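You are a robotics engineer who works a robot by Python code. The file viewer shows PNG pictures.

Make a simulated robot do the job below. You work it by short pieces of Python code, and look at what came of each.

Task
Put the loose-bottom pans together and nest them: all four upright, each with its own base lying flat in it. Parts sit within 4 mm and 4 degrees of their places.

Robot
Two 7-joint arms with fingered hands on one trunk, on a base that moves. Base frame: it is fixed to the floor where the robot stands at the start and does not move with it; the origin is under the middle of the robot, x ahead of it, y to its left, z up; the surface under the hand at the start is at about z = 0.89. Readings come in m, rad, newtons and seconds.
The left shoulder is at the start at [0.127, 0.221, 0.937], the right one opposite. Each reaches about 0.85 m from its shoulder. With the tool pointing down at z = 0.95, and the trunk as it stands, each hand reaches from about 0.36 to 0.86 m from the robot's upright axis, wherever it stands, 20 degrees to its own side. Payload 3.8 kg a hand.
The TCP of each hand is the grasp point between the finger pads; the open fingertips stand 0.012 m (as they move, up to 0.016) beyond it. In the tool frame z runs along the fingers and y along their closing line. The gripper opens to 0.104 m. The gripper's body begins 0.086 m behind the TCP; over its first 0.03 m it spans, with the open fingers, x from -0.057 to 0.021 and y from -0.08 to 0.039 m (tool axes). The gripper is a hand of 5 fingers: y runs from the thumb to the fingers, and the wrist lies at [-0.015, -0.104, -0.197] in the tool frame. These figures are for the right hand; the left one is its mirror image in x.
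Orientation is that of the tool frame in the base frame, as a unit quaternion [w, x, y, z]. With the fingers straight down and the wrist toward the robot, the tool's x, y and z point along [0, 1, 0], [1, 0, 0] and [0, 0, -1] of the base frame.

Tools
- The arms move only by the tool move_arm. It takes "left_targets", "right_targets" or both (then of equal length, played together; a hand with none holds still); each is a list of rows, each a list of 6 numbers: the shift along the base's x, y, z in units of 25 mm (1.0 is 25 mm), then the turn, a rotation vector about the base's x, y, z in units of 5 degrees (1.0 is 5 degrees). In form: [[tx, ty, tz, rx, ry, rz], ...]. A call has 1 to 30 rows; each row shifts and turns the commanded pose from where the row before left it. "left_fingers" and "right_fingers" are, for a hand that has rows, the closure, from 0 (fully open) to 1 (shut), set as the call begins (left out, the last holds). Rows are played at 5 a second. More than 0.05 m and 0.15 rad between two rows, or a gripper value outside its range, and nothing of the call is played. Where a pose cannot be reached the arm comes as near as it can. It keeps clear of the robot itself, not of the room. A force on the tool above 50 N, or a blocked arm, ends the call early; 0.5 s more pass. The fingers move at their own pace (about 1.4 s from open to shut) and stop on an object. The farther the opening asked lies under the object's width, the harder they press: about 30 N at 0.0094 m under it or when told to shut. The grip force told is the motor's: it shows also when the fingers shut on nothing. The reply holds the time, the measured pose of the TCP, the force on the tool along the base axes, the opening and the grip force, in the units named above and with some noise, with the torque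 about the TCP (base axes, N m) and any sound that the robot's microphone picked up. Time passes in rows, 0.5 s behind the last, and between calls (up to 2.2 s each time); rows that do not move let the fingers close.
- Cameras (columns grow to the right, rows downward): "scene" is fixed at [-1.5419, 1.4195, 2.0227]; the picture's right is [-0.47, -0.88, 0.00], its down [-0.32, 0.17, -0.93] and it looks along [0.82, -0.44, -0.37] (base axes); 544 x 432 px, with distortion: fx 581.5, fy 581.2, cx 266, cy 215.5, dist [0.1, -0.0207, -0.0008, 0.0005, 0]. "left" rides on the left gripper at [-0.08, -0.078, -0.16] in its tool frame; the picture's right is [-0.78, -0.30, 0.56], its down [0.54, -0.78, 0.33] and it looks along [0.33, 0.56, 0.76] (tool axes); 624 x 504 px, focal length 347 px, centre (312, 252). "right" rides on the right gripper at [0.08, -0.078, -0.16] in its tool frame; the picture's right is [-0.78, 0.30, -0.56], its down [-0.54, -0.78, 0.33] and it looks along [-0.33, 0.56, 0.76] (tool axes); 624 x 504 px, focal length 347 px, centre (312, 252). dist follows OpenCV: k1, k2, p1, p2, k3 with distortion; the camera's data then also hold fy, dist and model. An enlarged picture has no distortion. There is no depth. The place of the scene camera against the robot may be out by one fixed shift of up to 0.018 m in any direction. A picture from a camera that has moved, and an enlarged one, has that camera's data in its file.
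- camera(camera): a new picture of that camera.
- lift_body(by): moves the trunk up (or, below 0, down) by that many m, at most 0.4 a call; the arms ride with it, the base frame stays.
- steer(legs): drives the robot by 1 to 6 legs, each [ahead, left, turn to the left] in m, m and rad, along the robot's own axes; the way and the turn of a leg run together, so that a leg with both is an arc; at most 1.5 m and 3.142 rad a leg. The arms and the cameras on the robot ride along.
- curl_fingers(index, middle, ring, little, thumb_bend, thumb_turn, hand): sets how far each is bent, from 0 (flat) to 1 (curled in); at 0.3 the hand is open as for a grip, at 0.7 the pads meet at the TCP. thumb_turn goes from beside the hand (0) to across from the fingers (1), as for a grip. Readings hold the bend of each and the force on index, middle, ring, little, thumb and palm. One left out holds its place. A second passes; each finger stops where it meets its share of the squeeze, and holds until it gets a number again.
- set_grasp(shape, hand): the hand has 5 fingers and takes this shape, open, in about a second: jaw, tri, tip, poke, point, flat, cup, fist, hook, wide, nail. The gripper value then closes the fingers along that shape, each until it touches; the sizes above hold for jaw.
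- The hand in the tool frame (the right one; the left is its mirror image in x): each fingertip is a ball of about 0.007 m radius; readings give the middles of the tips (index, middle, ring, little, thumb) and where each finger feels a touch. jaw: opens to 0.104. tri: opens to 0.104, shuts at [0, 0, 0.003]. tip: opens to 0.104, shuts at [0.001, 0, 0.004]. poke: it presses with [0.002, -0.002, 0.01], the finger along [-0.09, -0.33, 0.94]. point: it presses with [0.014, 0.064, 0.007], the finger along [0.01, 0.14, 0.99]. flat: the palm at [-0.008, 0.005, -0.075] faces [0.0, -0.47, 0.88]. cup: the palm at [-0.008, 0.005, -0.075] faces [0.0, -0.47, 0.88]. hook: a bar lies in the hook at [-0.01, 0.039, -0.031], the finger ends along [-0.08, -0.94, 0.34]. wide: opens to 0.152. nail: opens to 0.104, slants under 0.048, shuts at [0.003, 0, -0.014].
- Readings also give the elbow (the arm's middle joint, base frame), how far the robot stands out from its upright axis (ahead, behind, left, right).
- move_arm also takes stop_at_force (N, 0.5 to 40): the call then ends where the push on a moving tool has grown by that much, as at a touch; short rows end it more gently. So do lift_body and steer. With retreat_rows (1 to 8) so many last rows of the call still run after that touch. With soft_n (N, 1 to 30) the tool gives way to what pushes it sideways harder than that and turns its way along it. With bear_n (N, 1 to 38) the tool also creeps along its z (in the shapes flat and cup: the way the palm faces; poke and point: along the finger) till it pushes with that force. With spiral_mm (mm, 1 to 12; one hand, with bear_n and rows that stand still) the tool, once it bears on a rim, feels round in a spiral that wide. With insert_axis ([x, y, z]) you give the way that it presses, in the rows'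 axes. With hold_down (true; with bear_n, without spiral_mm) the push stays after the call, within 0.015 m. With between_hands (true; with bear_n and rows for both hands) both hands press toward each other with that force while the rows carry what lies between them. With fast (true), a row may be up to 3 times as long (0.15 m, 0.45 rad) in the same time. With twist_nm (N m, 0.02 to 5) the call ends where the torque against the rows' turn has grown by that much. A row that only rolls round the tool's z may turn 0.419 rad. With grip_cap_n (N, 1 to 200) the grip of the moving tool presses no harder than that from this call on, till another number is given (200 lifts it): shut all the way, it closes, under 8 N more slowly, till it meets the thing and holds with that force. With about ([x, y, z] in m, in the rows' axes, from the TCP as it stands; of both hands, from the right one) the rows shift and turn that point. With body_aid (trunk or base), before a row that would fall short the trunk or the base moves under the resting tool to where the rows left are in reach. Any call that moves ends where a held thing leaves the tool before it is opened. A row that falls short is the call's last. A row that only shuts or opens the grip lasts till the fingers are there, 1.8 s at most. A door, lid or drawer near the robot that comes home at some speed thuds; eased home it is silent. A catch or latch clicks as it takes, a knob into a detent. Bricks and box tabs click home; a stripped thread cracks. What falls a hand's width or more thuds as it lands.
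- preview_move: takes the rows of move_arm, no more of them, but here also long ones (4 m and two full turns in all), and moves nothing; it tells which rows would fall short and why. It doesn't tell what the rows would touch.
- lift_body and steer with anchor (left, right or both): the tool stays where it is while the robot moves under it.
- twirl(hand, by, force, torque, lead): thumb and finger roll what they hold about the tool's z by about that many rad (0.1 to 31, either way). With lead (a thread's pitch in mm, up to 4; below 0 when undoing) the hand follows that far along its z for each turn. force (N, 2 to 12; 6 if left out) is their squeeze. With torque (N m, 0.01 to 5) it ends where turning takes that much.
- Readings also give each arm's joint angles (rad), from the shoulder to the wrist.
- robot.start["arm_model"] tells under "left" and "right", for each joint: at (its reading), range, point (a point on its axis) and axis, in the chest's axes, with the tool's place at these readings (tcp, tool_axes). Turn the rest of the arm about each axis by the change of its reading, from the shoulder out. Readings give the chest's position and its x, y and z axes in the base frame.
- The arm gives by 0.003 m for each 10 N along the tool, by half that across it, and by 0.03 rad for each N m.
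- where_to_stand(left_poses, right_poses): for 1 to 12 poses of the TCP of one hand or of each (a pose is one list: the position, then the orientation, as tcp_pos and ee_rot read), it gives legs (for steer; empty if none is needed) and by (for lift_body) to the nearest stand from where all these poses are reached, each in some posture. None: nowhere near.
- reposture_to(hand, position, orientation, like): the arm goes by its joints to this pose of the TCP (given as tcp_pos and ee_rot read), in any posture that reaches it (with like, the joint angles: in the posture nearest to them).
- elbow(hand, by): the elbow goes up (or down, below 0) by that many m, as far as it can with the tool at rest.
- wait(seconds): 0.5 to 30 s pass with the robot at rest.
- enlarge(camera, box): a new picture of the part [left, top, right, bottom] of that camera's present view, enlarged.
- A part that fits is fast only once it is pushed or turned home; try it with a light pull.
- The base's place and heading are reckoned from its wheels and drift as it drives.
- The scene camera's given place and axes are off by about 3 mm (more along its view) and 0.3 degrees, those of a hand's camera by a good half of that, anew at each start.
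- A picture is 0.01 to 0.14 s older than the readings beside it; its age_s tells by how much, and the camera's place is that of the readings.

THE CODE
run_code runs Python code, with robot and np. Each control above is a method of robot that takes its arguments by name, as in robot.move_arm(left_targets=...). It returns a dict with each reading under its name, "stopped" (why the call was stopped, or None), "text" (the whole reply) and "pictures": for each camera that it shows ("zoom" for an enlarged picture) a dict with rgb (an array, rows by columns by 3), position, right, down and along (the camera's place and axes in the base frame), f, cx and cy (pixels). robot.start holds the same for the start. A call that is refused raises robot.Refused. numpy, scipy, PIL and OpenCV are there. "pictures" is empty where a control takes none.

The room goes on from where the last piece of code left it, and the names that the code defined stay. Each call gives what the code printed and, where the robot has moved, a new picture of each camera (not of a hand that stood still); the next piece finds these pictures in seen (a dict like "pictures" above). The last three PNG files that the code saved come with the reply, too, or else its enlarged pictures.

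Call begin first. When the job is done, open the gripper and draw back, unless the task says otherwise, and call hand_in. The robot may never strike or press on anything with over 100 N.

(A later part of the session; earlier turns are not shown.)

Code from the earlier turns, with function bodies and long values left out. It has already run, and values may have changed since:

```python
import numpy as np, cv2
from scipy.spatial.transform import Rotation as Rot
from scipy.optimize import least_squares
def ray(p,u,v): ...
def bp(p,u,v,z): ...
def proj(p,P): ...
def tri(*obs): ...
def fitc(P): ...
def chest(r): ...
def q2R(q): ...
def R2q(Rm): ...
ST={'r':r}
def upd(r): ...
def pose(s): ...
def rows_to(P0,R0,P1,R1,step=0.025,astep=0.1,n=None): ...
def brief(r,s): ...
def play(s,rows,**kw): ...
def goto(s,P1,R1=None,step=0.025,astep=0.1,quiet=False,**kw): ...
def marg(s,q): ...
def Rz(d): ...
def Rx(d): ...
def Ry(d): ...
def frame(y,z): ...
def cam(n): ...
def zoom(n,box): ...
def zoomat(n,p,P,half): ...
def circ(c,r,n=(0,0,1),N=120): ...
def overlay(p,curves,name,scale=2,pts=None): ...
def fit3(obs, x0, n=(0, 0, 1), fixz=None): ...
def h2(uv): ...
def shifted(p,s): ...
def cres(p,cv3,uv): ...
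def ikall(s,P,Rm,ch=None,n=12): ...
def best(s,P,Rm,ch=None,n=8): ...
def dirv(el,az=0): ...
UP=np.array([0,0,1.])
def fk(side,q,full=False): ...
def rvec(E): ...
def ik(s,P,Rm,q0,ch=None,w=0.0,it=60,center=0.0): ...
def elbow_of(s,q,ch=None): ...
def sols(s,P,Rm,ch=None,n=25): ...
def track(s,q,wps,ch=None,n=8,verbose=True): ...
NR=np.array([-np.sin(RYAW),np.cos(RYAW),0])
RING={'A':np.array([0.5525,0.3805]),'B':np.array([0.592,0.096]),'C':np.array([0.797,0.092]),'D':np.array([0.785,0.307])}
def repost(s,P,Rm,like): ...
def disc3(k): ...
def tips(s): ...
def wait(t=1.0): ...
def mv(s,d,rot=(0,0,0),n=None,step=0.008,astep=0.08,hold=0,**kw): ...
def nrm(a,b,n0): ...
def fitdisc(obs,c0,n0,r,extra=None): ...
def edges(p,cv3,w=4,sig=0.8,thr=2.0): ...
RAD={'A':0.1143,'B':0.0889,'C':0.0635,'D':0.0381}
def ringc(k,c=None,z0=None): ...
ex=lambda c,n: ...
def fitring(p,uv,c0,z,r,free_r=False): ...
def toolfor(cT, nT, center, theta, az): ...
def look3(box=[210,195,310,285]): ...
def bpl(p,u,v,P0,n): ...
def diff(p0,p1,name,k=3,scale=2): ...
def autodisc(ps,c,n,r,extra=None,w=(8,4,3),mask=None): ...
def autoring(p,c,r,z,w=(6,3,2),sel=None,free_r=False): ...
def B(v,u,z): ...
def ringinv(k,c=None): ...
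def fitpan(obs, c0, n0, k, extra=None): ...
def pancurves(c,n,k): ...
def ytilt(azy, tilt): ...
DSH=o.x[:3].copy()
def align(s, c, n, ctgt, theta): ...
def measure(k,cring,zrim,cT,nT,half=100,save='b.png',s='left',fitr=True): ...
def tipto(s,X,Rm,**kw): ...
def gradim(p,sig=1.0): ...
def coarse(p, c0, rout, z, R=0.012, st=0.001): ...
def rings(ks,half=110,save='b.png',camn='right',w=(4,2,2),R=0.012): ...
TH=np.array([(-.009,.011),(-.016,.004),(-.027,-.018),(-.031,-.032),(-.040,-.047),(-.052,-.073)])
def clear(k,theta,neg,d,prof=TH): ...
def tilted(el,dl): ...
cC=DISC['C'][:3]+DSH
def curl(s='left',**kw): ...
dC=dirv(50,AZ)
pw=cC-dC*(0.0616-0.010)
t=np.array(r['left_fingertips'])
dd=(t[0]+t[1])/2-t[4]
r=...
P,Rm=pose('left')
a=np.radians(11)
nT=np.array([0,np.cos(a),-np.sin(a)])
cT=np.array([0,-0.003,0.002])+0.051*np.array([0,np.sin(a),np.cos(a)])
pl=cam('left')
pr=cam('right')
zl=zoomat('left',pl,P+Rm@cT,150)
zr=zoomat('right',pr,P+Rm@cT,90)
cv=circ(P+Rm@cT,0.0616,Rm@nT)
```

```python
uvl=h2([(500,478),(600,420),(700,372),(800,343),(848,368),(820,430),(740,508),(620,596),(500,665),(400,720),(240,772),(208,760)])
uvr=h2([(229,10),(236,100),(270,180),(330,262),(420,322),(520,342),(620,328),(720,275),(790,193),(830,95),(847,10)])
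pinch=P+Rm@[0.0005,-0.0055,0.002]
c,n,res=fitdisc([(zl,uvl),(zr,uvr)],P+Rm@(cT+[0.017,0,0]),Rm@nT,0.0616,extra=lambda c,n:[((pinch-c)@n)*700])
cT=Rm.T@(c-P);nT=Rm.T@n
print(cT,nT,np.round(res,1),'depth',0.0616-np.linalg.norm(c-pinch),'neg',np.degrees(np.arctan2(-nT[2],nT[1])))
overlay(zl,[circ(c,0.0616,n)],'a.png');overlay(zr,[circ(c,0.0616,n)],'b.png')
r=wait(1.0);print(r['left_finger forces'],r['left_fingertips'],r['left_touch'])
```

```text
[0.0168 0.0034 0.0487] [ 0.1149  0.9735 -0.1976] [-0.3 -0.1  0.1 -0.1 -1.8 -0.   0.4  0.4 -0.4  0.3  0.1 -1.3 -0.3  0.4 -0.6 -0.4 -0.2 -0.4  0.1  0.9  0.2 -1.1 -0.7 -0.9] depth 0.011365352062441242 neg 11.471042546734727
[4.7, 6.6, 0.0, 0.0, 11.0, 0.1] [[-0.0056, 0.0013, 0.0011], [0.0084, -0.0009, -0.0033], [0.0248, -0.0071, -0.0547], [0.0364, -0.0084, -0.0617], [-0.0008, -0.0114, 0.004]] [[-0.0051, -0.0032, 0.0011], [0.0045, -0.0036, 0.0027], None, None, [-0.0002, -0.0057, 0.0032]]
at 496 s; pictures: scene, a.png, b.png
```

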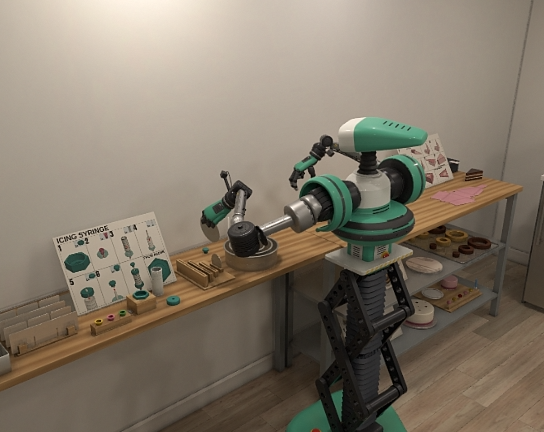

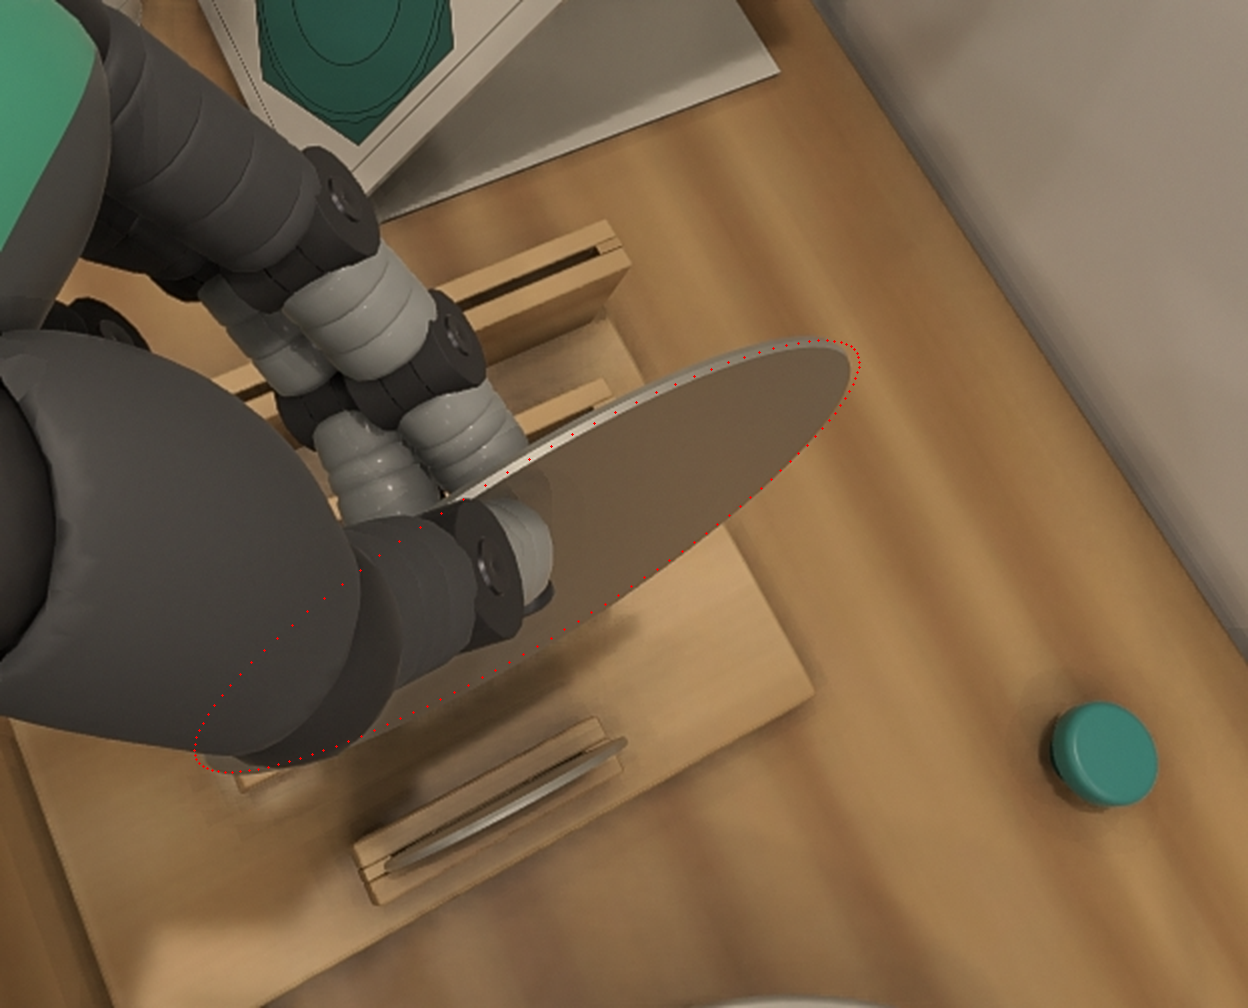

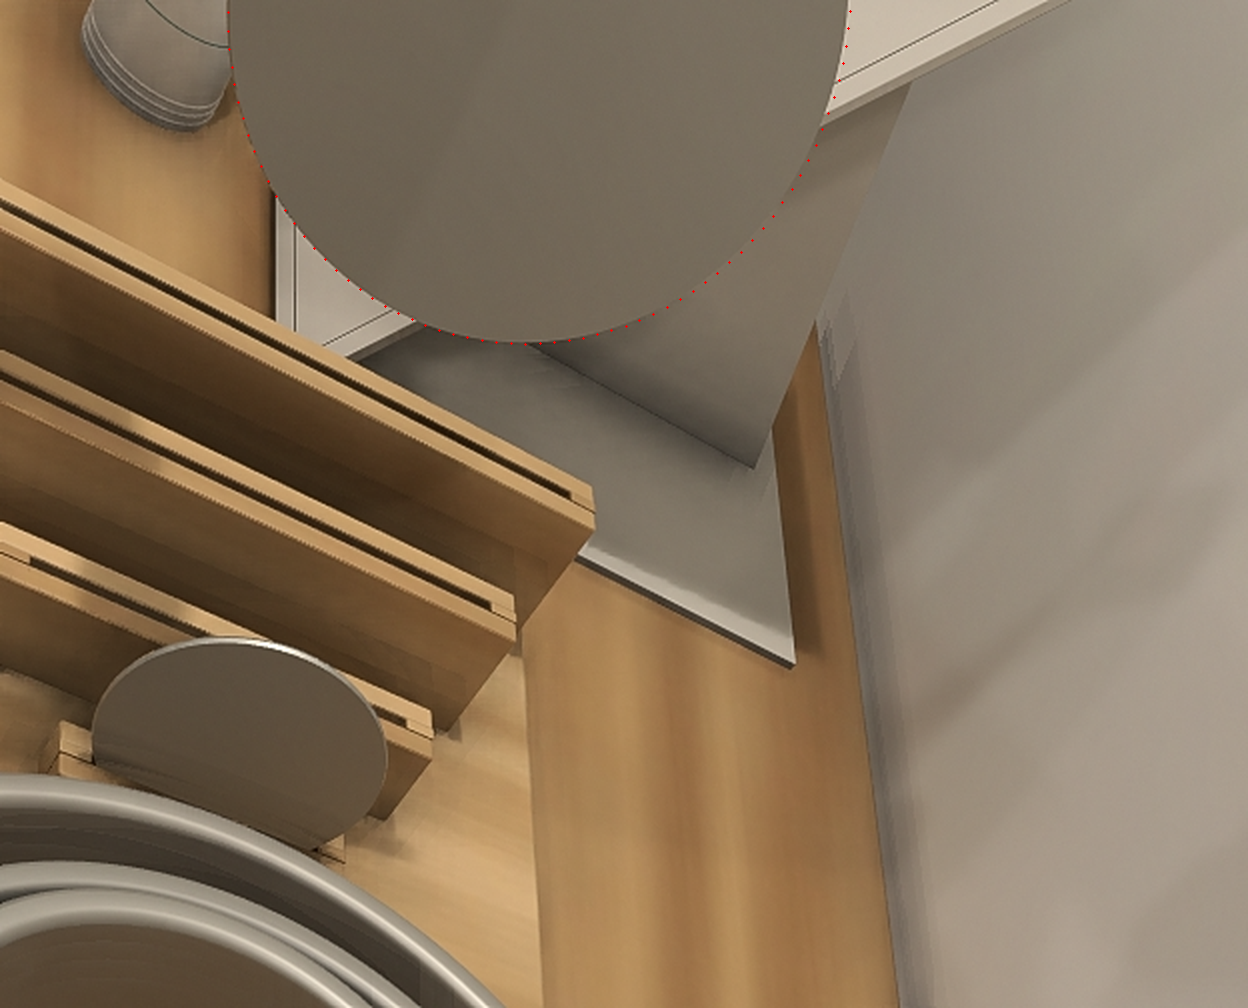

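```python
def toolfor2(cT,nT,center,theta,az,sT):
    nT=np.array(nT)/np.linalg.norm(nT);sT=np.array(sT,float)
    Ft=frame(nT,sT-nT*(nT@sT));Fw=frame(UP,dirv(theta,az))
    Rm=Fw@Ft.T;return np.array(center)-Rm@cT,Rm
pT=np.array([0.0005,-0.0055,0.002]);sT=cT-pT;sT[0]*=0.75
AZC=-15
cR=np.r_[RING['C']+[0.003,0.001],0]
Pa,Ra=toolfor2(cT,nT,cR+[0,0,1.04],44,AZC,sT)
print(Pa,Ra)
q=np.array(ST['r']['left_joint angles'])
wp=[(np.array([0.50,0.52,1.16]),Rot.from_rotvec(Rot.from_matrix(Ra@Rm.T).as_rotvec()*0.5).as_matrix()@Rm),(Pa+UP*0.05,Ra),(Pa,Ra),(Pa-UP*0.1,Ra)]
q2,w=track('left',q,wp)
if w>0.1:
    for P1,R1 in wp[:3]:
        r=goto('left',P1,R1,step=0.015,astep=0.07)
        if r['stopped']:break
    r=wait(0.5);print(r['left_finger forces'],r['left_fingertips'],r['left_touch'])
    P,Rm=pose('left')
    pl=cam('left');pr=cam('right')
    zl=zoomat('left',pl,P+Rm@cT,150);zr=zoomat('right',pr,P+Rm@cT-UP*0.04,120)
    cv=circ(P+Rm@cT,0.0616,Rm@nT)
    overlay(zl,[cv],'a.png');overlay(zr,[cv],'b.png')
```

```text
[0.5132 0.3966 1.0787] [[ 0.4976  0.7266  0.4738]
 [ 0.8629 -0.3588 -0.356 ]
 [-0.0887  0.5859 -0.8055]]
    [ 0.35  1.54 -0.55  2.26  0.27 -0.67  2.01] marg 0.24 err 0.0 jump 0.11 elb [0.0027 0.6602 1.3089]
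    [ 1.29  1.34 -1.56  2.07  1.42 -0.09  0.06] marg 0.26 err 0.0 jump 0.57 elb [0.0631 0.6587 1.2977]
    [ 1.16  1.29 -1.56  2.    1.37  0.01  0.01] marg 0.45 err 0.0 jump 0.03 elb [0.0719 0.6554 1.2809]
    [ 0.97  1.15 -1.59  1.8   1.15  0.2   0.1 ] marg 0.53 err 0.0 jump 0.03 elb [0.0953 0.6416 1.2403]
left t 499.8 pos [0.4994, 0.5217, 1.1617] q [0.372, 0.438, 0.818, 0.017] F [-0.4, 0.2, -0.3] T [-0.02, 0.01, 0.01] w 0.0003 gf 11.0 ff [5.3, 5.5, 0.0, 0.0, 10.8, 0.0] J [0.389, 1.557, -0.597, 2.269, 0.253, -0.665, 2.037] stopped None
   >> ["left joints allow a turn about the tool's z of: [0.524, -1.92]"]
   err mm [-0.6  1.7  1.7] deg [ 0.21   -0.2551  0.0217]
left t 503.7 pos [0.5133, 0.3971, 1.1282] q [0.287, 0.816, 0.488, 0.116] F [-0.4, -0.3, -1.5] T [-0.01, 0.01, -0.02] w 0.0003 gf 11.8 ff [5.3, 5.8, 0.0, 0.0, 11.7, 0.0] J [1.281, 1.337, -1.569, 2.066, 1.384, -0.079, 0.08] stopped None
   >> ["left joints allow a turn about the tool's z of: [0.0, 0.0]"]
   err mm [ 0.0562  0.466  -0.5181] deg [0.0376 0.3124 0.0245]
left t 505.0 pos [0.5126, 0.3964, 1.0775] q [0.288, 0.816, 0.488, 0.116] F [-0.6, -0.5, -0.5] T [-0.01, -0.01, 0.01] w 0.0018 gf 7.8 ff [3.0, 4.9, 0.1, 0.0, 8.3, 0.1] J [1.119, 1.297, -1.511, 2.011, 1.288, -0.005, 0.094] stopped None
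   >> ["left joints allow a turn about the tool's z of: [0.0, 0.0]"]
   err mm [-0.6438 -0.234  -1.2181] deg [-0.0559  0.2565  0.011 ]
[6.7, 1.4, 0.1, 0.0, 8.5, 0.0] [[-0.0061, 0.0019, -0.0005], [0.0114, 0.0094, 0.0044], [0.0248, -0.0071, -0.0547], [0.0364, -0.0084, -0.0617], [0.0014, -0.007, 0.0035]] [[-0.0038, -0.0012, -0.0008], [0.0132, 0.0037, 0.0042], None, None, [0.0007, -0.0027, 0.0037]]
at 506 s; pictures: scene, left, a.png, b.png
```

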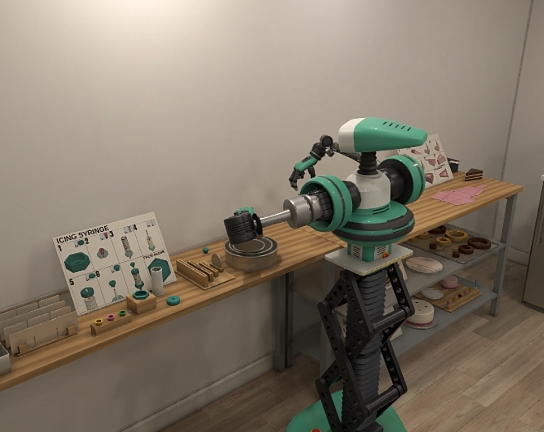

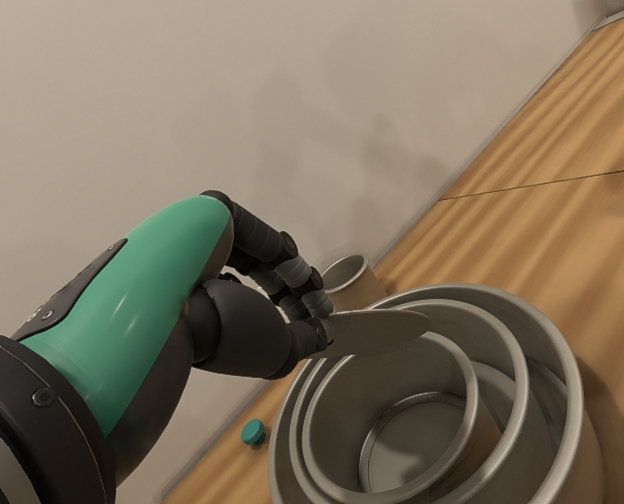

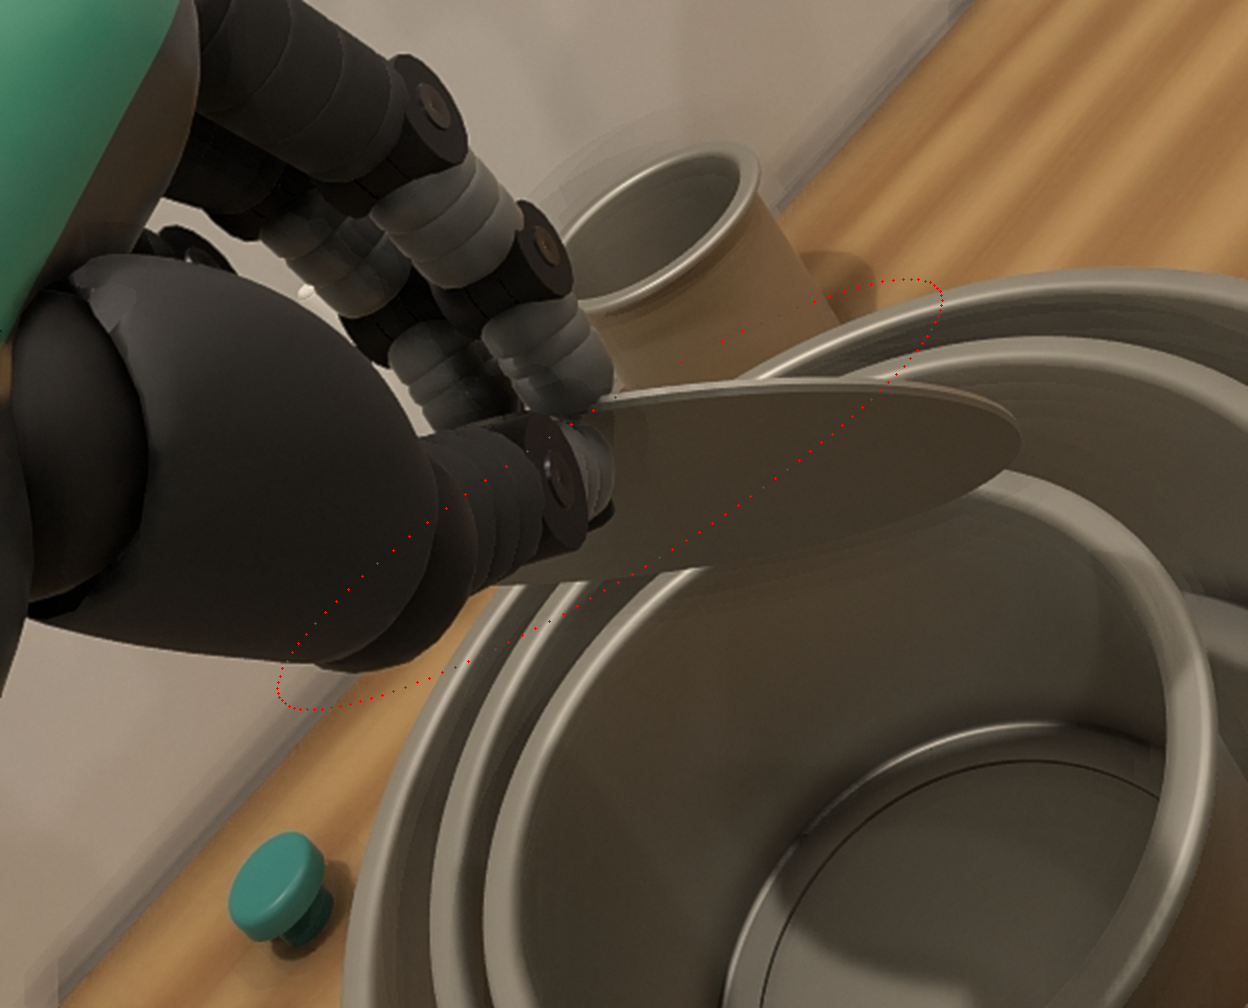

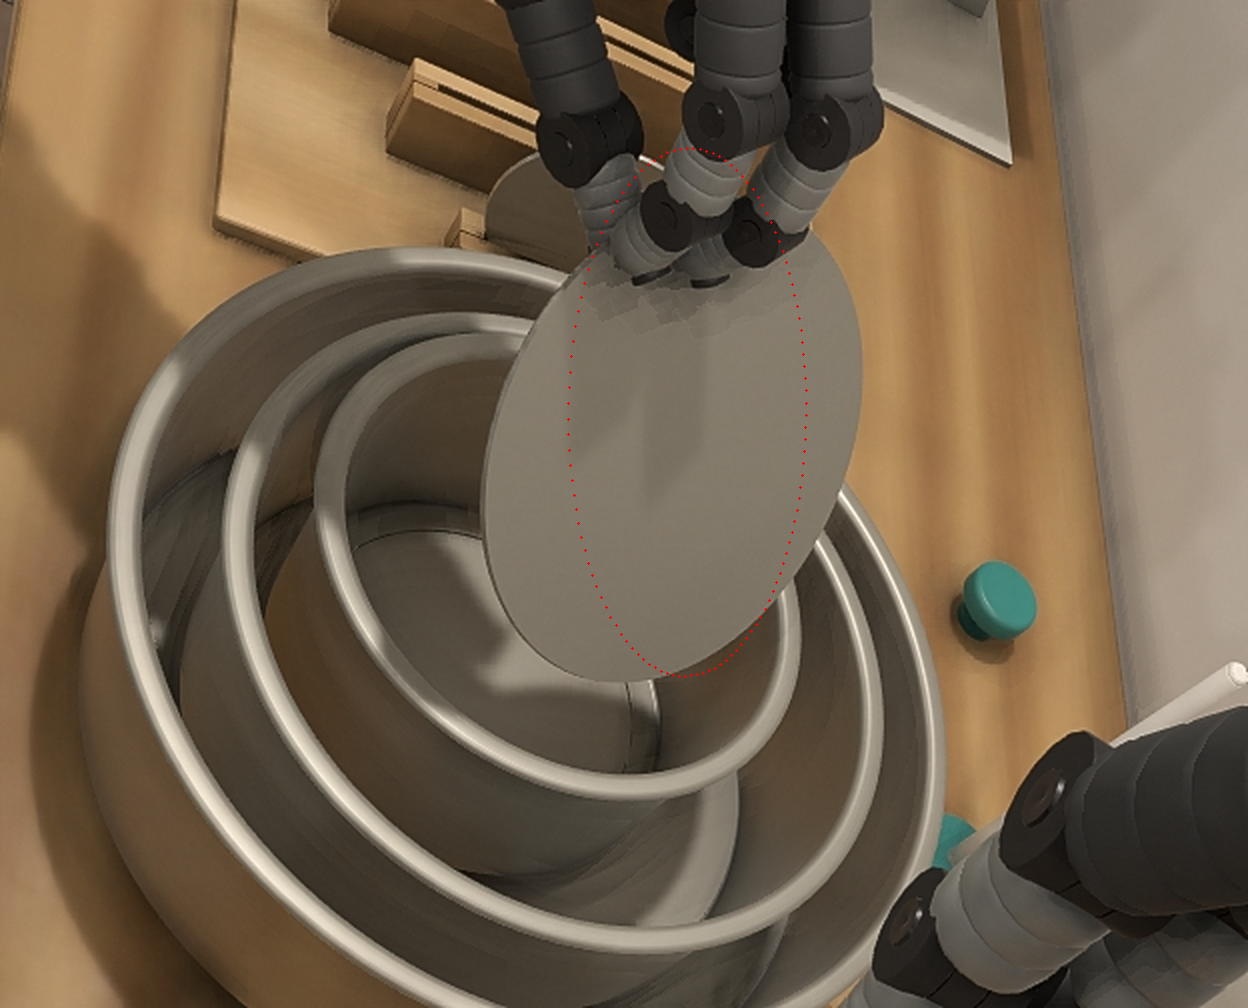

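```python
uvl=h2([(640,396),(740,385),(850,383),(950,394),(1000,412),(1021,440),(990,480),(900,522),(800,550),(700,569),(600,581),(520,584)])
uvr=h2([(570,277),(520,345),(490,425),(480,500),(490,580),(530,650),(610,682),(690,668),(760,615),(820,535),(853,450),(863,375),(850,290),(820,240)])
pinch=P+Rm@[-0.001,-0.002,0.002]
c,n,res=fitdisc([(zl,uvl),(zr,uvr)],P+Rm@(cT),Rm@np.array([-0.3,0.93,-0.15]),0.0616,extra=lambda c,n:[((pinch-c)@n)*700])
cT=Rm.T@(c-P);nT=Rm.T@n
print(c,n,cT,nT,np.round(res,1),'depth',0.0616-np.linalg.norm(c-pinch),'neg',np.degrees(np.arctan2(-nT[2],nT[1])))
for t in np.array(r['left_fingertips'])[[0,1,4]]:print('h',(t-cT)@nT,'depth',0.0616-np.linalg.norm(np.cross(t-cT,nT)))
overlay(zl,[circ(c,0.0616,n)],'a.png');overlay(zr,[circ(c,0.0616,n)],'b.png')
print(r['text'])
```

```text
[0.5469 0.3872 1.0339] [ 0.571  -0.5675  0.5933] [0.0119 0.0025 0.0553] [-0.2612  0.9653 -0.    ] [ 0.8  1.   0.8  0.2 -1.  -4.  -3.1 -1.3 -0.2  0.7  1.3  1.3  0.1 -0.7 -0.6 -0.5 -0.5 -0.6  0.3 -0.5 -0.1 -0.5 -0.5 -0.4 -0.2  0.5 -0.7] depth 0.006565645951857685 neg 0.001200987514866195
h 0.004099537478474445 depth 0.003101092668290492
h 0.006768222092680842 depth 0.010667038399508028
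h -0.006450538608632011 depth 0.008274492629113957
t: 505.5
left_tcp_pos: [0.5128, 0.3976, 1.0779]
left_ee_rot: [0.291, 0.814, 0.488, 0.119]
left_ft_force: [-0.4, -0.2, -0.5]
left_mean force: [0.51, 0.17, -0.63]
left_wrist_torque: [-0.01, 0.02, -0.03]
left_width: 0.0
left_grip_force: 8.0
left_shape: fingers
left_bend: [0.73, 0.69, 0.95, 0.96, 0.7, 1.0]
left_finger forces: [6.7, 1.4, 0.1, 0.0, 8.5, 0.0]
left_fingertips: [[-0.0061, 0.0019, -0.0005], [0.0114, 0.0094, 0.0044], [0.0248, -0.0071, -0.0547], [0.0364, -0.0084, -0.0617], [0.0014, -0.007, 0.0035]]
left_touch: [[-0.0038, -0.0012, -0.0008], [0.0132, 0.0037, 0.0042], -, -, [0.0007, -0.0027, 0.0037]]
left_joint angles: [1.121, 1.299, -1.513, 2.011, 1.288, 0.005, 0.093]
left_elbow: [0.0744, 0.652, 1.2775]
right_tcp_pos: [0.5366, 0.1277, 1.2004]
right_ee_rot: [0.002, 0.105, 0.994, 0.002]
right_ft_force: [1.3, -0.5, 0.4]
right_mean force: [-0.42, 0.12, 0.27]
right_wrist_torque: [-0.01, -0.04, -0.02]
right_width: 0.052
right_grip_force: 0.0
right_shape: tri
right_bend: [0.5, 0.5, 0.95, 0.96, 0.5, 1.0]
right_finger forces: [0.0, 0.0, 0.0, 0.1, 0.0, 0.1]
right_fingertips: [[0.0081, 0.0333, 0.0039], [-0.0094, 0.0337, 0.0036], [-0.0246, -0.007, -0.055], [-0.0364, -0.0077, -0.062], [-0.0001, -0.0341, 0.0029]]
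right_joint angles: [1.197, 0.855, -0.881, 1.843, -1.55, 1.382, 2.873]
right_elbow: [0.3561, -0.2244, 1.2623]
trunk travel left (down, up): [-0.394, 0.063]
robot x, y, heading: [0.0567, 0.1465, 0.201]
stands out: [0.528, 0.383, 0.562, 0.505]
chest position: [0.0363, 0.1444, 1.3245]
chest axes: [[0.9794, 0.2014, -0.0118], [-0.2014, 0.9795, -0.0001], [0.0116, 0.0024, 0.9999]]
at 506 s; pictures: a.png, b.png
```

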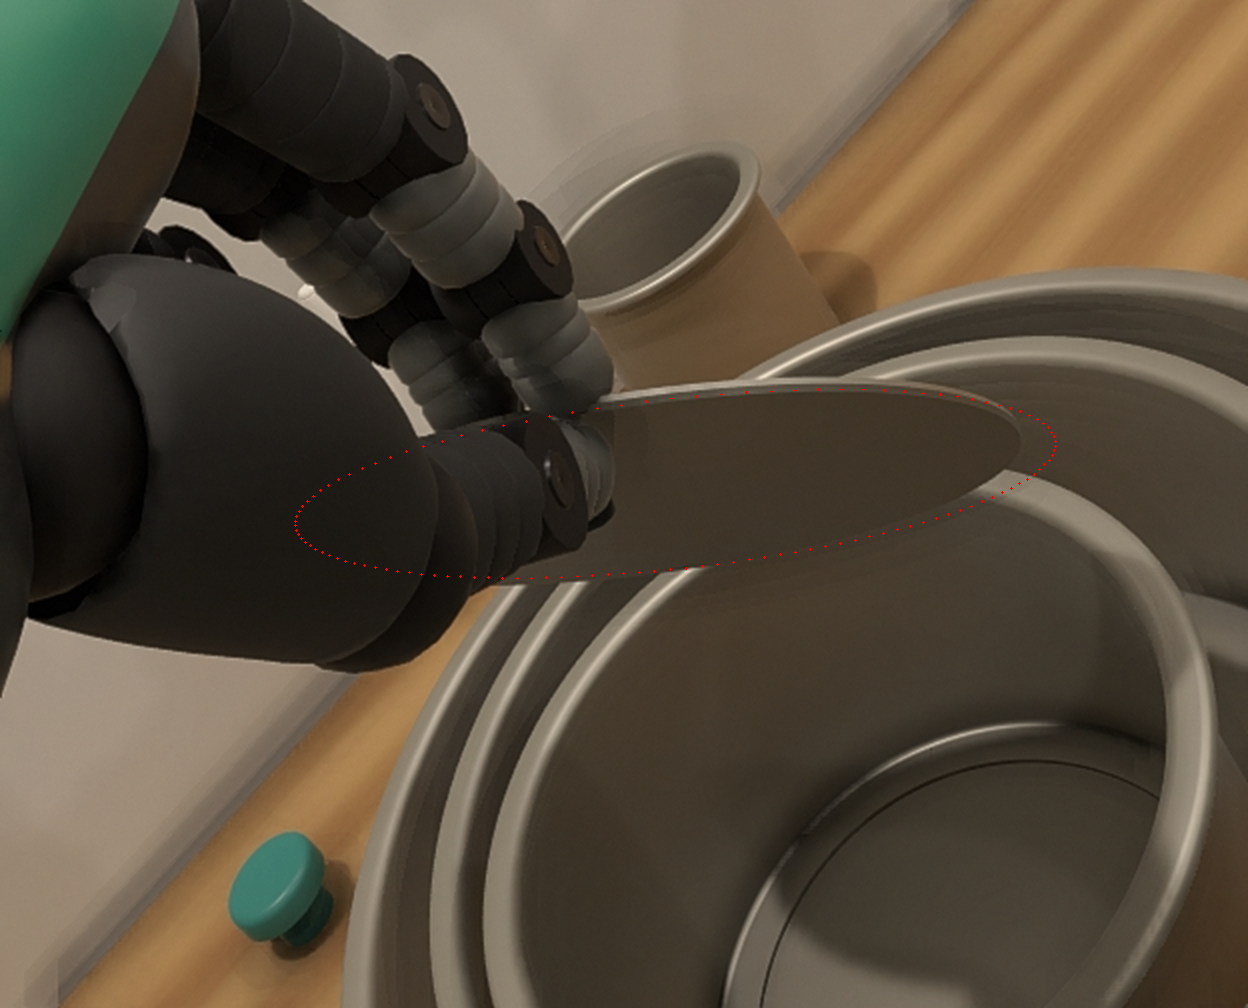

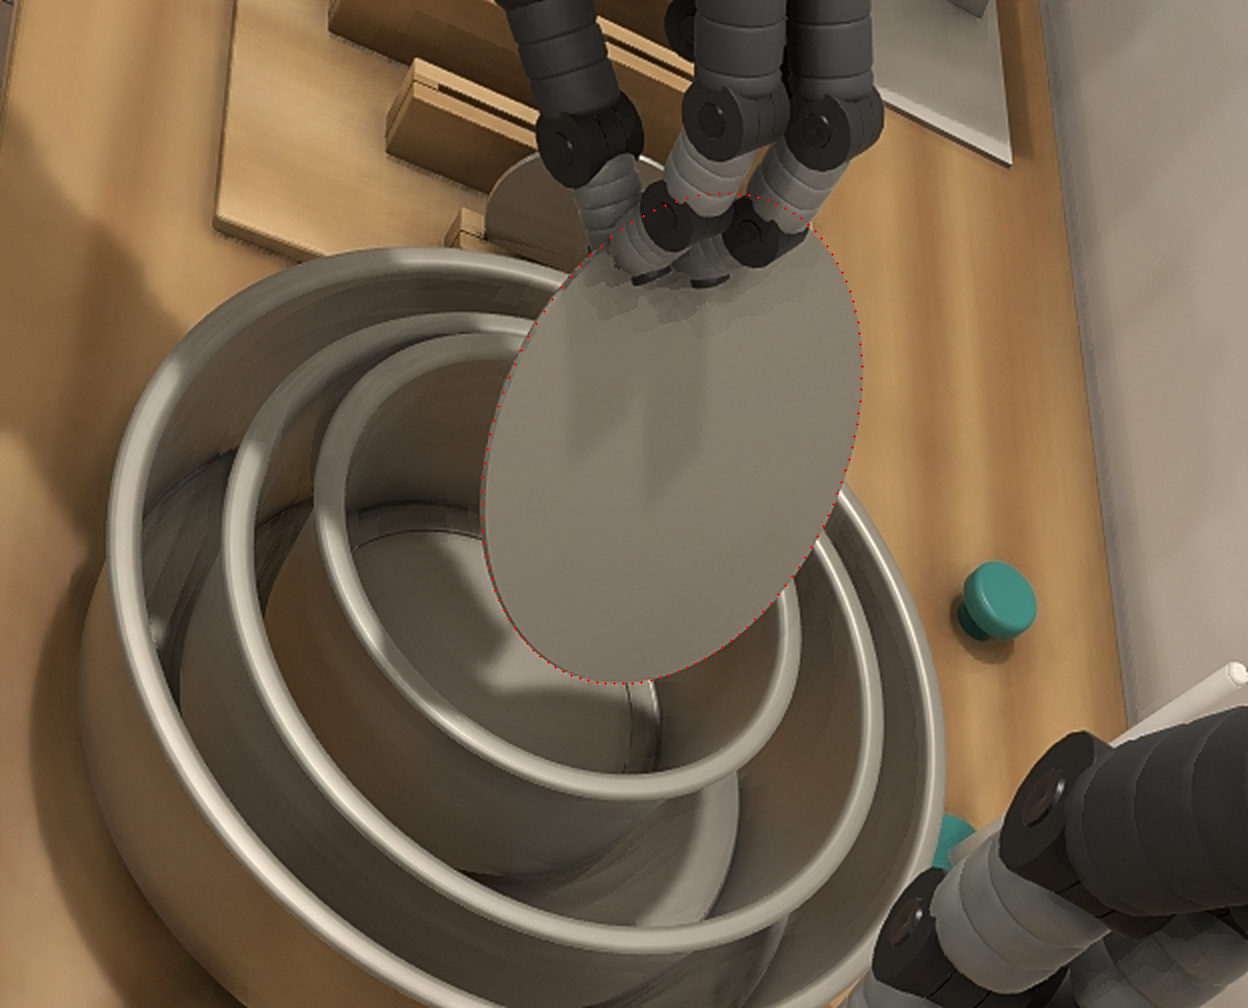

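```python
r=wait(0.5);print(r['left_finger forces'],np.array(r['left_fingertips'])[[0,1,4]].tolist())
c,n,rg,zr=measure('C',RING['C'],0.9715,cT,nT,half=120,save='a.png',fitr=False)
P,Rm=pose('left');cT=Rm.T@(c-P);nT=Rm.T@n
hd=np.r_[n[:2]/np.linalg.norm(n[:2]),0]
P1,R1=align('left',c,n,np.r_[RING['C'],1.024]+hd*0.003,46)
r=goto('left',P1,R1,step=0.006,astep=0.035)
print(np.array(r['left_fingertips'])[[0,1,4]].tolist())
c,n,rg,zr=measure('C',RING['C'],0.9715,cT,nT,half=120,save='b.png',fitr=False)
```

```text
[3.9, 2.6, 0.0, 0.1, 6.8, 0.0] [[-0.0069, 0.0046, -0.0003], [0.0085, 0.0057, 0.0005], [0.0009, -0.0076, 0.0021]]
disc [0.546  0.3818 1.038 ] [ 0.5632 -0.6064  0.5613] res 0.39 tilt 55.9 ring (array([0.5441, 0.3916]),) along 0.0084 lat -0.0052 low z 0.987 radial 0.0433 tool [0.0064 0.0063 0.0535] [-0.2958  0.9546  0.0358]
left t 508.1 pos [0.5115, 0.4089, 1.0567] q [0.367, 0.786, 0.478, 0.134] F [-0.2, 0.5, -0.4] T [-0.02, 0.03, 0.0] w 0.0 gf 11.9 ff [8.1, 3.9, 0.0, 0.1, 12.0, 0.0] J [1.155, 1.285, -1.707, 1.911, 1.107, 0.339, 0.271] stopped None
   >> ["left joints allow a turn about the tool's z of: [4.712, 0.0]"]
   err mm [ 2.9213 -0.9421 -0.6923] deg [0.1528 0.3338 0.0851]
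[[-0.0044, 0.0011, -0.0003], [0.0079, 0.0022, -0.0007], [-0.0002, -0.009, 0.0006]]
disc [0.5414 0.3709 1.0403] [ 0.5474 -0.4472  0.7074] res 0.23 tilt 45.0 ring (array([0.5441, 0.3916]),) along 0.011 lat -0.0177 low z 0.9968 radial 0.0574 tool [-0.0149  0.0184  0.0453] [-0.2024  0.9791  0.0175]
at 508 s; pictures: scene, left, a.png, b.png
```

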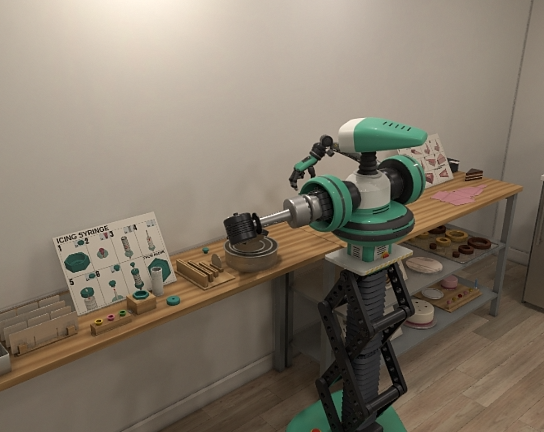

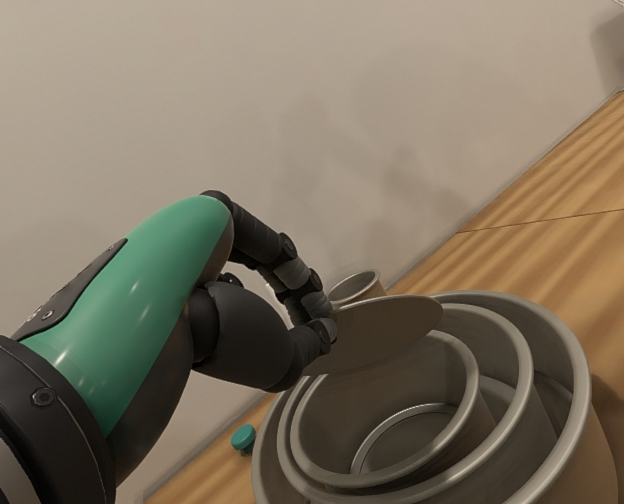

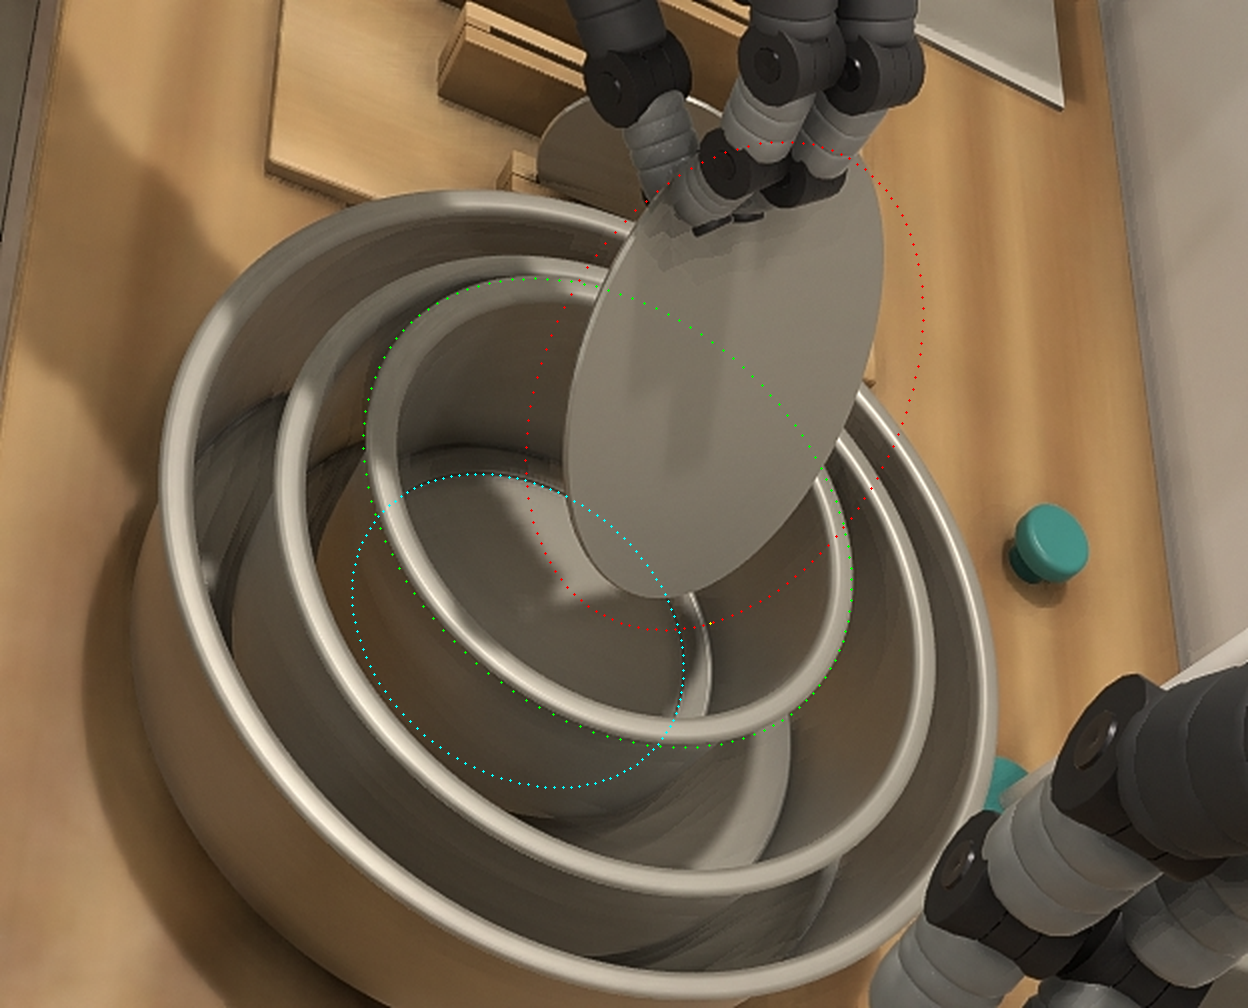

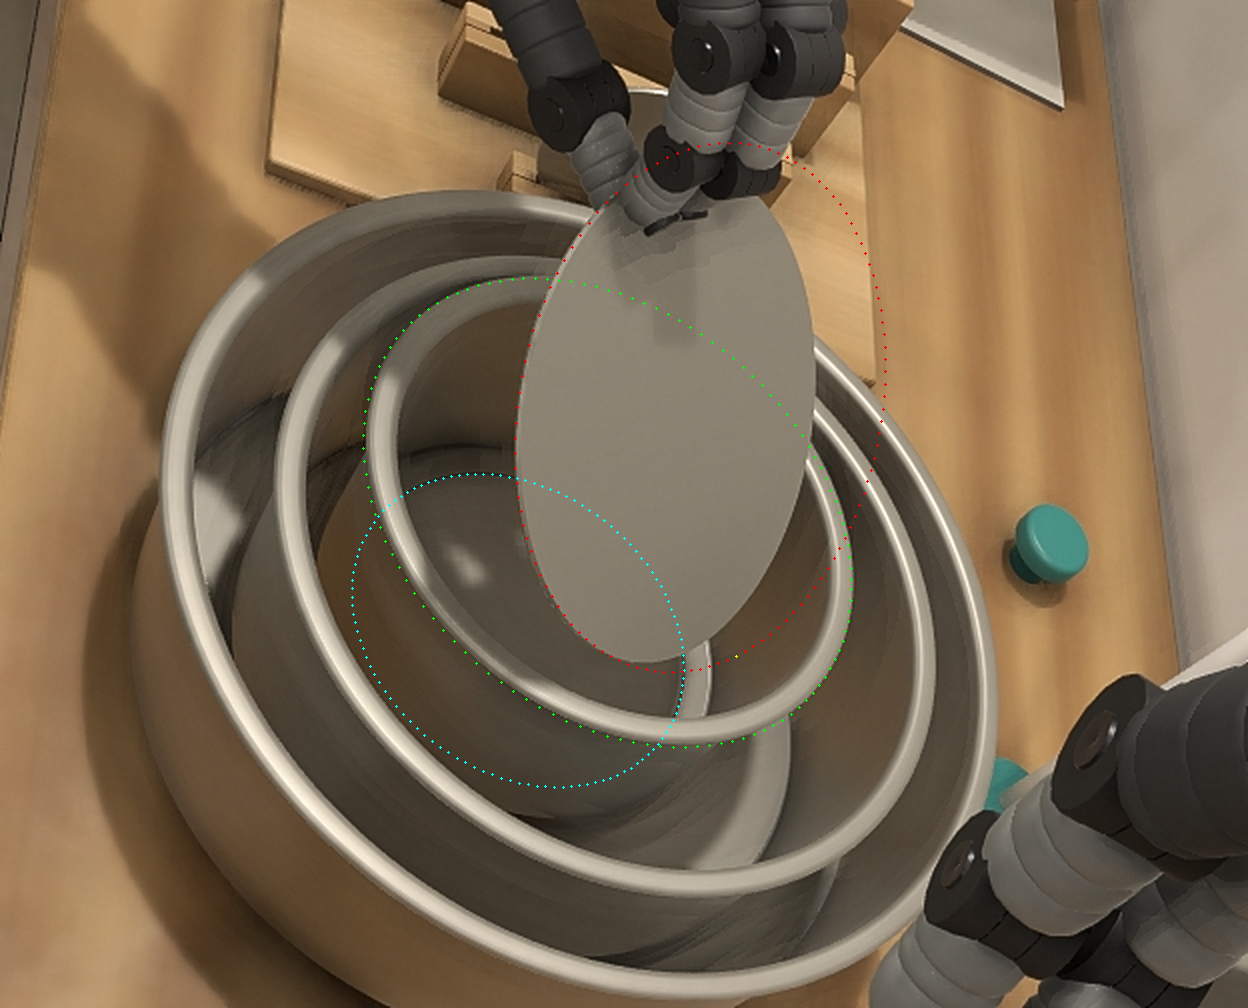

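```python
import cv2
def seg(z,seed,tol=2):
    im=cv2.GaussianBlur(np.array(z['rgb']).astype(np.uint8),(3,3),0);H,W=im.shape[:2];m=np.zeros((H+2,W+2),np.uint8)
    cv2.floodFill(im.copy(),m,(int(seed[0]),int(seed[1])),0,(tol,)*3,(tol,)*3,4|cv2.FLOODFILL_MASK_ONLY|(255<<8))
    m=cv2.morphologyEx(m[1:-1,1:-1],cv2.MORPH_OPEN,np.ones((9,9),np.uint8))
    n,l=cv2.connectedComponents(m);m=(l==l[int(seed[1]),int(seed[0])]).astype(np.uint8);m=cv2.dilate(m,np.ones((3,3),np.uint8))
    cs,_=cv2.findContours(m,cv2.RETR_EXTERNAL,cv2.CHAIN_APPROX_NONE);return max(cs,key=len)[:,0].astype(float)
def pinchT(s='left'):
    t=np.array(ST['r'][s+'_fingertips']);return (t[4]+(t[0]+t[1])/2)/2
def measure2(k,cring,zrim,cT,nT,half=120,save='b.png',s='left',fitr=True,vmask=None,tol=2):
    P,Rm=pose(s);pr=cam('right');zr=zoomat('right',pr,np.r_[cring[:2],zrim],half);pinch=P+Rm@pinchT(s)
    rd=RAD[k]-0.0019;c=P+Rm@cT;n=Rm@nT
    uv=seg(zr,proj(zr,c)[0],tol);pp=proj(zr,pinch)[0];sc=np.linalg.norm(pp-proj(zr,c)[0])
    uv=uv[np.linalg.norm(uv-pp,axis=1)>0.6*sc];uv=uv[::max(1,len(uv)//50)]
    if vmask: uv=np.array([q for q in uv if vmask(q)])
    def f(x):
        nn=nrm(x[3],x[4],n);cv=circ(x[:3],rd,nn,540)
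        return np.array(cres(zr,cv,uv)+[((pinch-x[:3])@nn)*300])
    o=least_squares(f,np.r_[c,0,0],x_scale=[.01,.01,.01,.1,.1],loss='soft_l1',max_nfev=30)
    c,n=o.x[:3],nrm(o.x[3],o.x[4],n)
    c,n,m=autodisc([zr],c,n,rd,extra=lambda c,n:[((pinch-c)@n)*300],w=(3,2))
    x=autoring(zr,cring,RAD[k]+0.008,zrim,w=(6,3,2)) if fitr else (np.array(cring[:2]),)
    hd=n[:2]/np.linalg.norm(n[:2]);d=c[:2]-x[0];cv=circ(c,rd,n,360);low=cv[cv[:,2].argmin()]
    print('disc',c,n,'res',round(m,2),'tilt',np.degrees(np.arccos(n[2])).round(1),'az',np.degrees(np.arctan2(n[1],n[0])).round(1),'ring',x,'along',round(d@hd,4),'lat',round(d@[-hd[1],hd[0]],4),'low z',low[2].round(4),'radial',np.hypot(*(low[:2]-x[0])).round(4),'tool',Rm.T@(c-P),Rm.T@n,'depth',round(rd-np.linalg.norm(pinch-c),4))
    if save: overlay(zr,[circ(c,rd,n),circ(np.r_[x[0],zrim],RAD[k]+0.008),circ(np.r_[x[0],zrim-0.0725],RAD[k]-0.011),low[None],pinch[None]],save)
    return c,n,x[0],zr
for i in range(4):
    r=wait(0.5);print(r['left_bend'],r['left_finger forces'],np.array(r['left_fingertips'])[[0,1,4]].tolist())
cT=np.array([0.012,0.003,0.053]);nT=np.array([0,0.98,-0.1])
c,n,rg,zr=measure2('C',RING['C'],0.9715,cT,nT,fitr=False)
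```

```text
[0.73, 0.72, 0.95, 0.96, 0.66, 1.0] [8.1, 3.9, 0.0, 0.0, 12.0, 0.1] [[-0.0044, 0.0011, -0.0003], [0.0079, 0.0022, -0.0007], [-0.0002, -0.009, 0.0006]]
[0.73, 0.72, 0.95, 0.96, 0.66, 1.0] [8.2, 3.9, 0.1, 0.0, 12.0, 0.1] [[-0.0044, 0.0011, -0.0003], [0.0079, 0.0022, -0.0007], [-0.0002, -0.009, 0.0006]]
[0.73, 0.72, 0.95, 0.96, 0.66, 1.0] [8.1, 4.0, 0.0, 0.1, 11.9, 0.2] [[-0.0044, 0.0011, -0.0003], [0.0079, 0.0022, -0.0007], [-0.0002, -0.009, 0.0006]]
[0.73, 0.72, 0.95, 0.96, 0.66, 1.0] [8.1, 3.8, 0.0, 0.0, 12.0, 0.0] [[-0.0044, 0.0011, -0.0003], [0.0079, 0.0022, -0.0007], [-0.0002, -0.009, 0.0006]]
disc [0.5405 0.3897 1.013 ] [ 0.6376 -0.3252  0.6984] res 0.11 tilt 45.7 az -27.0 ring (array([0.5441, 0.3916]),) along -0.0024 lat -0.0033 low z 0.9689 radial 0.0408 tool [ 0.0043 -0.0065  0.0553] [-0.0533  0.9984  0.0192] depth 0.0062
at 510 s; pictures: scene, b.png
```

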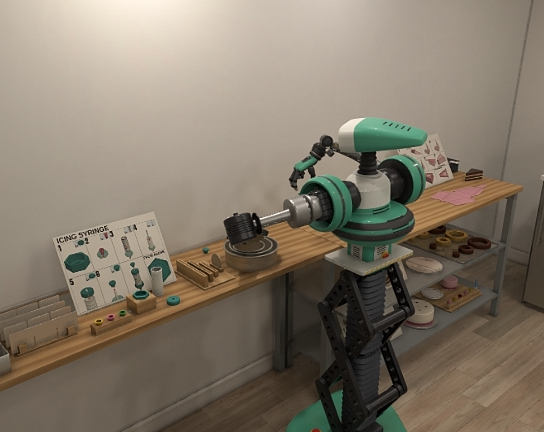

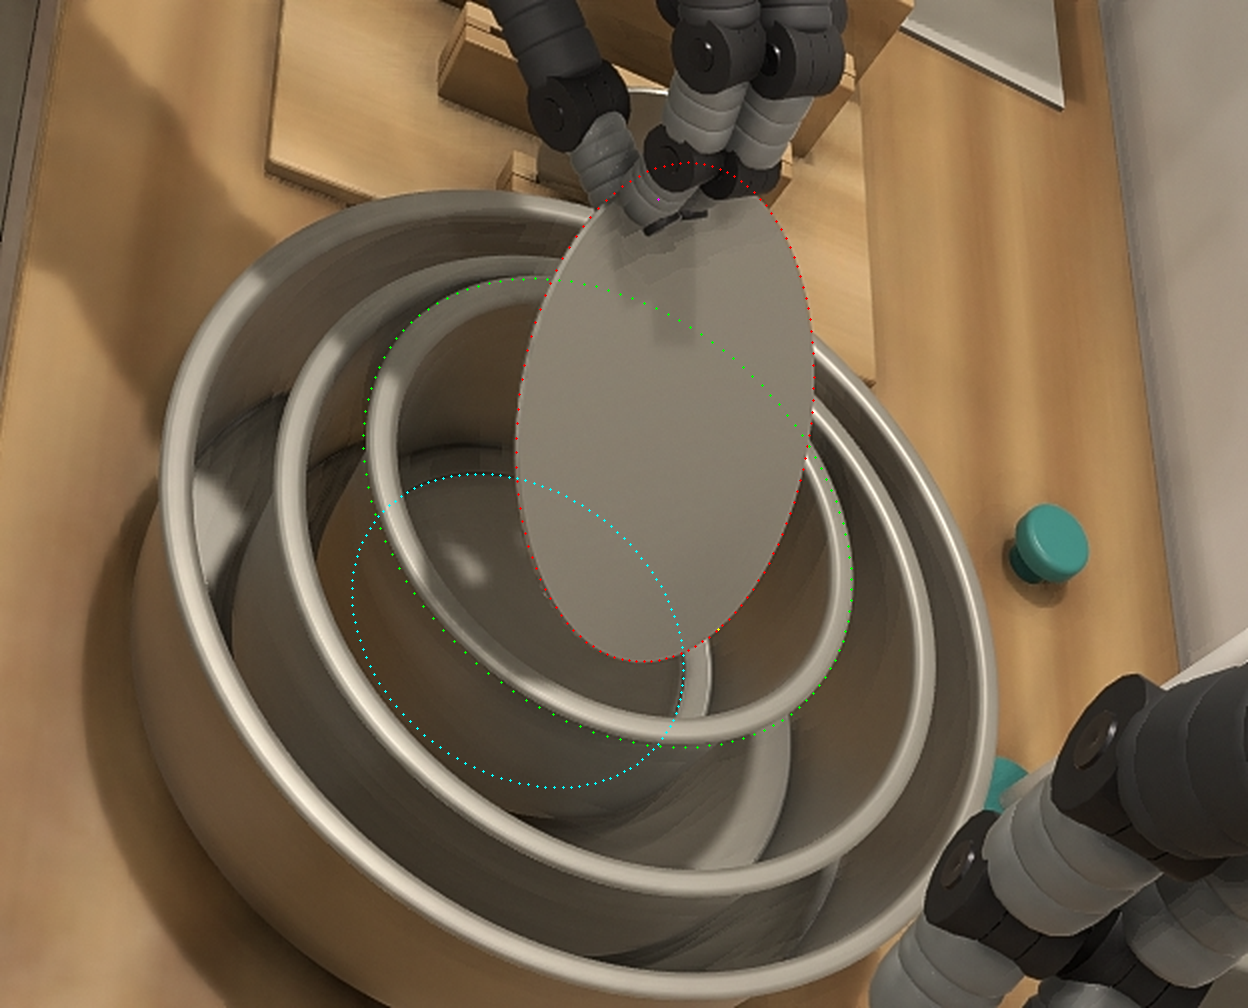

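```python
inner=h2([(762,995),(775,920),(805,865),(850,820),(900,788),(960,767),(1030,760),(1100,772),(1150,793)])
junc=h2([(722,995),(735,925),(765,872),(805,822),(870,775),(940,738),(1030,722),(1100,728),(1150,742)])
def cfit(X):
    A=np.c_[2*X[:,:2],np.ones(len(X))];s=np.linalg.lstsq(A,(X[:,:2]**2).sum(1),rcond=None)[0];return s[:2],np.sqrt(s[2]+s[:2]@s[:2])
Xi=np.array([bp(zl,u,v,0.899) for u,v in inner]);Xj=np.array([bp(zl,u,v,0.899) for u,v in junc])
print(cfit(Xi),cfit(Xj))
cj=cfit(Xi)[0];print(np.linalg.norm(Xi[:,:2]-cj,axis=1),np.linalg.norm(Xj[:,:2]-cj,axis=1))
P,Rm=pose('left');pr=cam('right');z2=zoomat('right',pr,P-Rm@[0,0.02,0.03],60)
TH3=np.c_[np.zeros(len(TH)),TH]
overlay(z2,[P+TH3@Rm.T,tips('left')],'a.png')
pl=cam('left');z3=zoomat('left',pl,np.r_[RING['C'],0.93],130);overlay(z3,[circ(np.r_[RING['C']+[0.006,0.002],0.899],0.0527),circ(np.r_[RING['C']+[0.006,0.002],0.9715],0.0715),circ(c+[0.006,0.002,0],0.0616,n)],'b.png')
```

```text
(array([0.5551, 0.3941]), np.float64(0.0509764427331679)) (array([0.5523, 0.3949]), np.float64(0.06258634695722974))
[0.0496 0.0518 0.0523 0.0514 0.0507 0.05   0.0501 0.0509 0.0521] [0.0598 0.0617 0.0609 0.0604 0.0585 0.0594 0.0599 0.0608 0.0618]
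at 510 s; pictures: a.png, b.png
```

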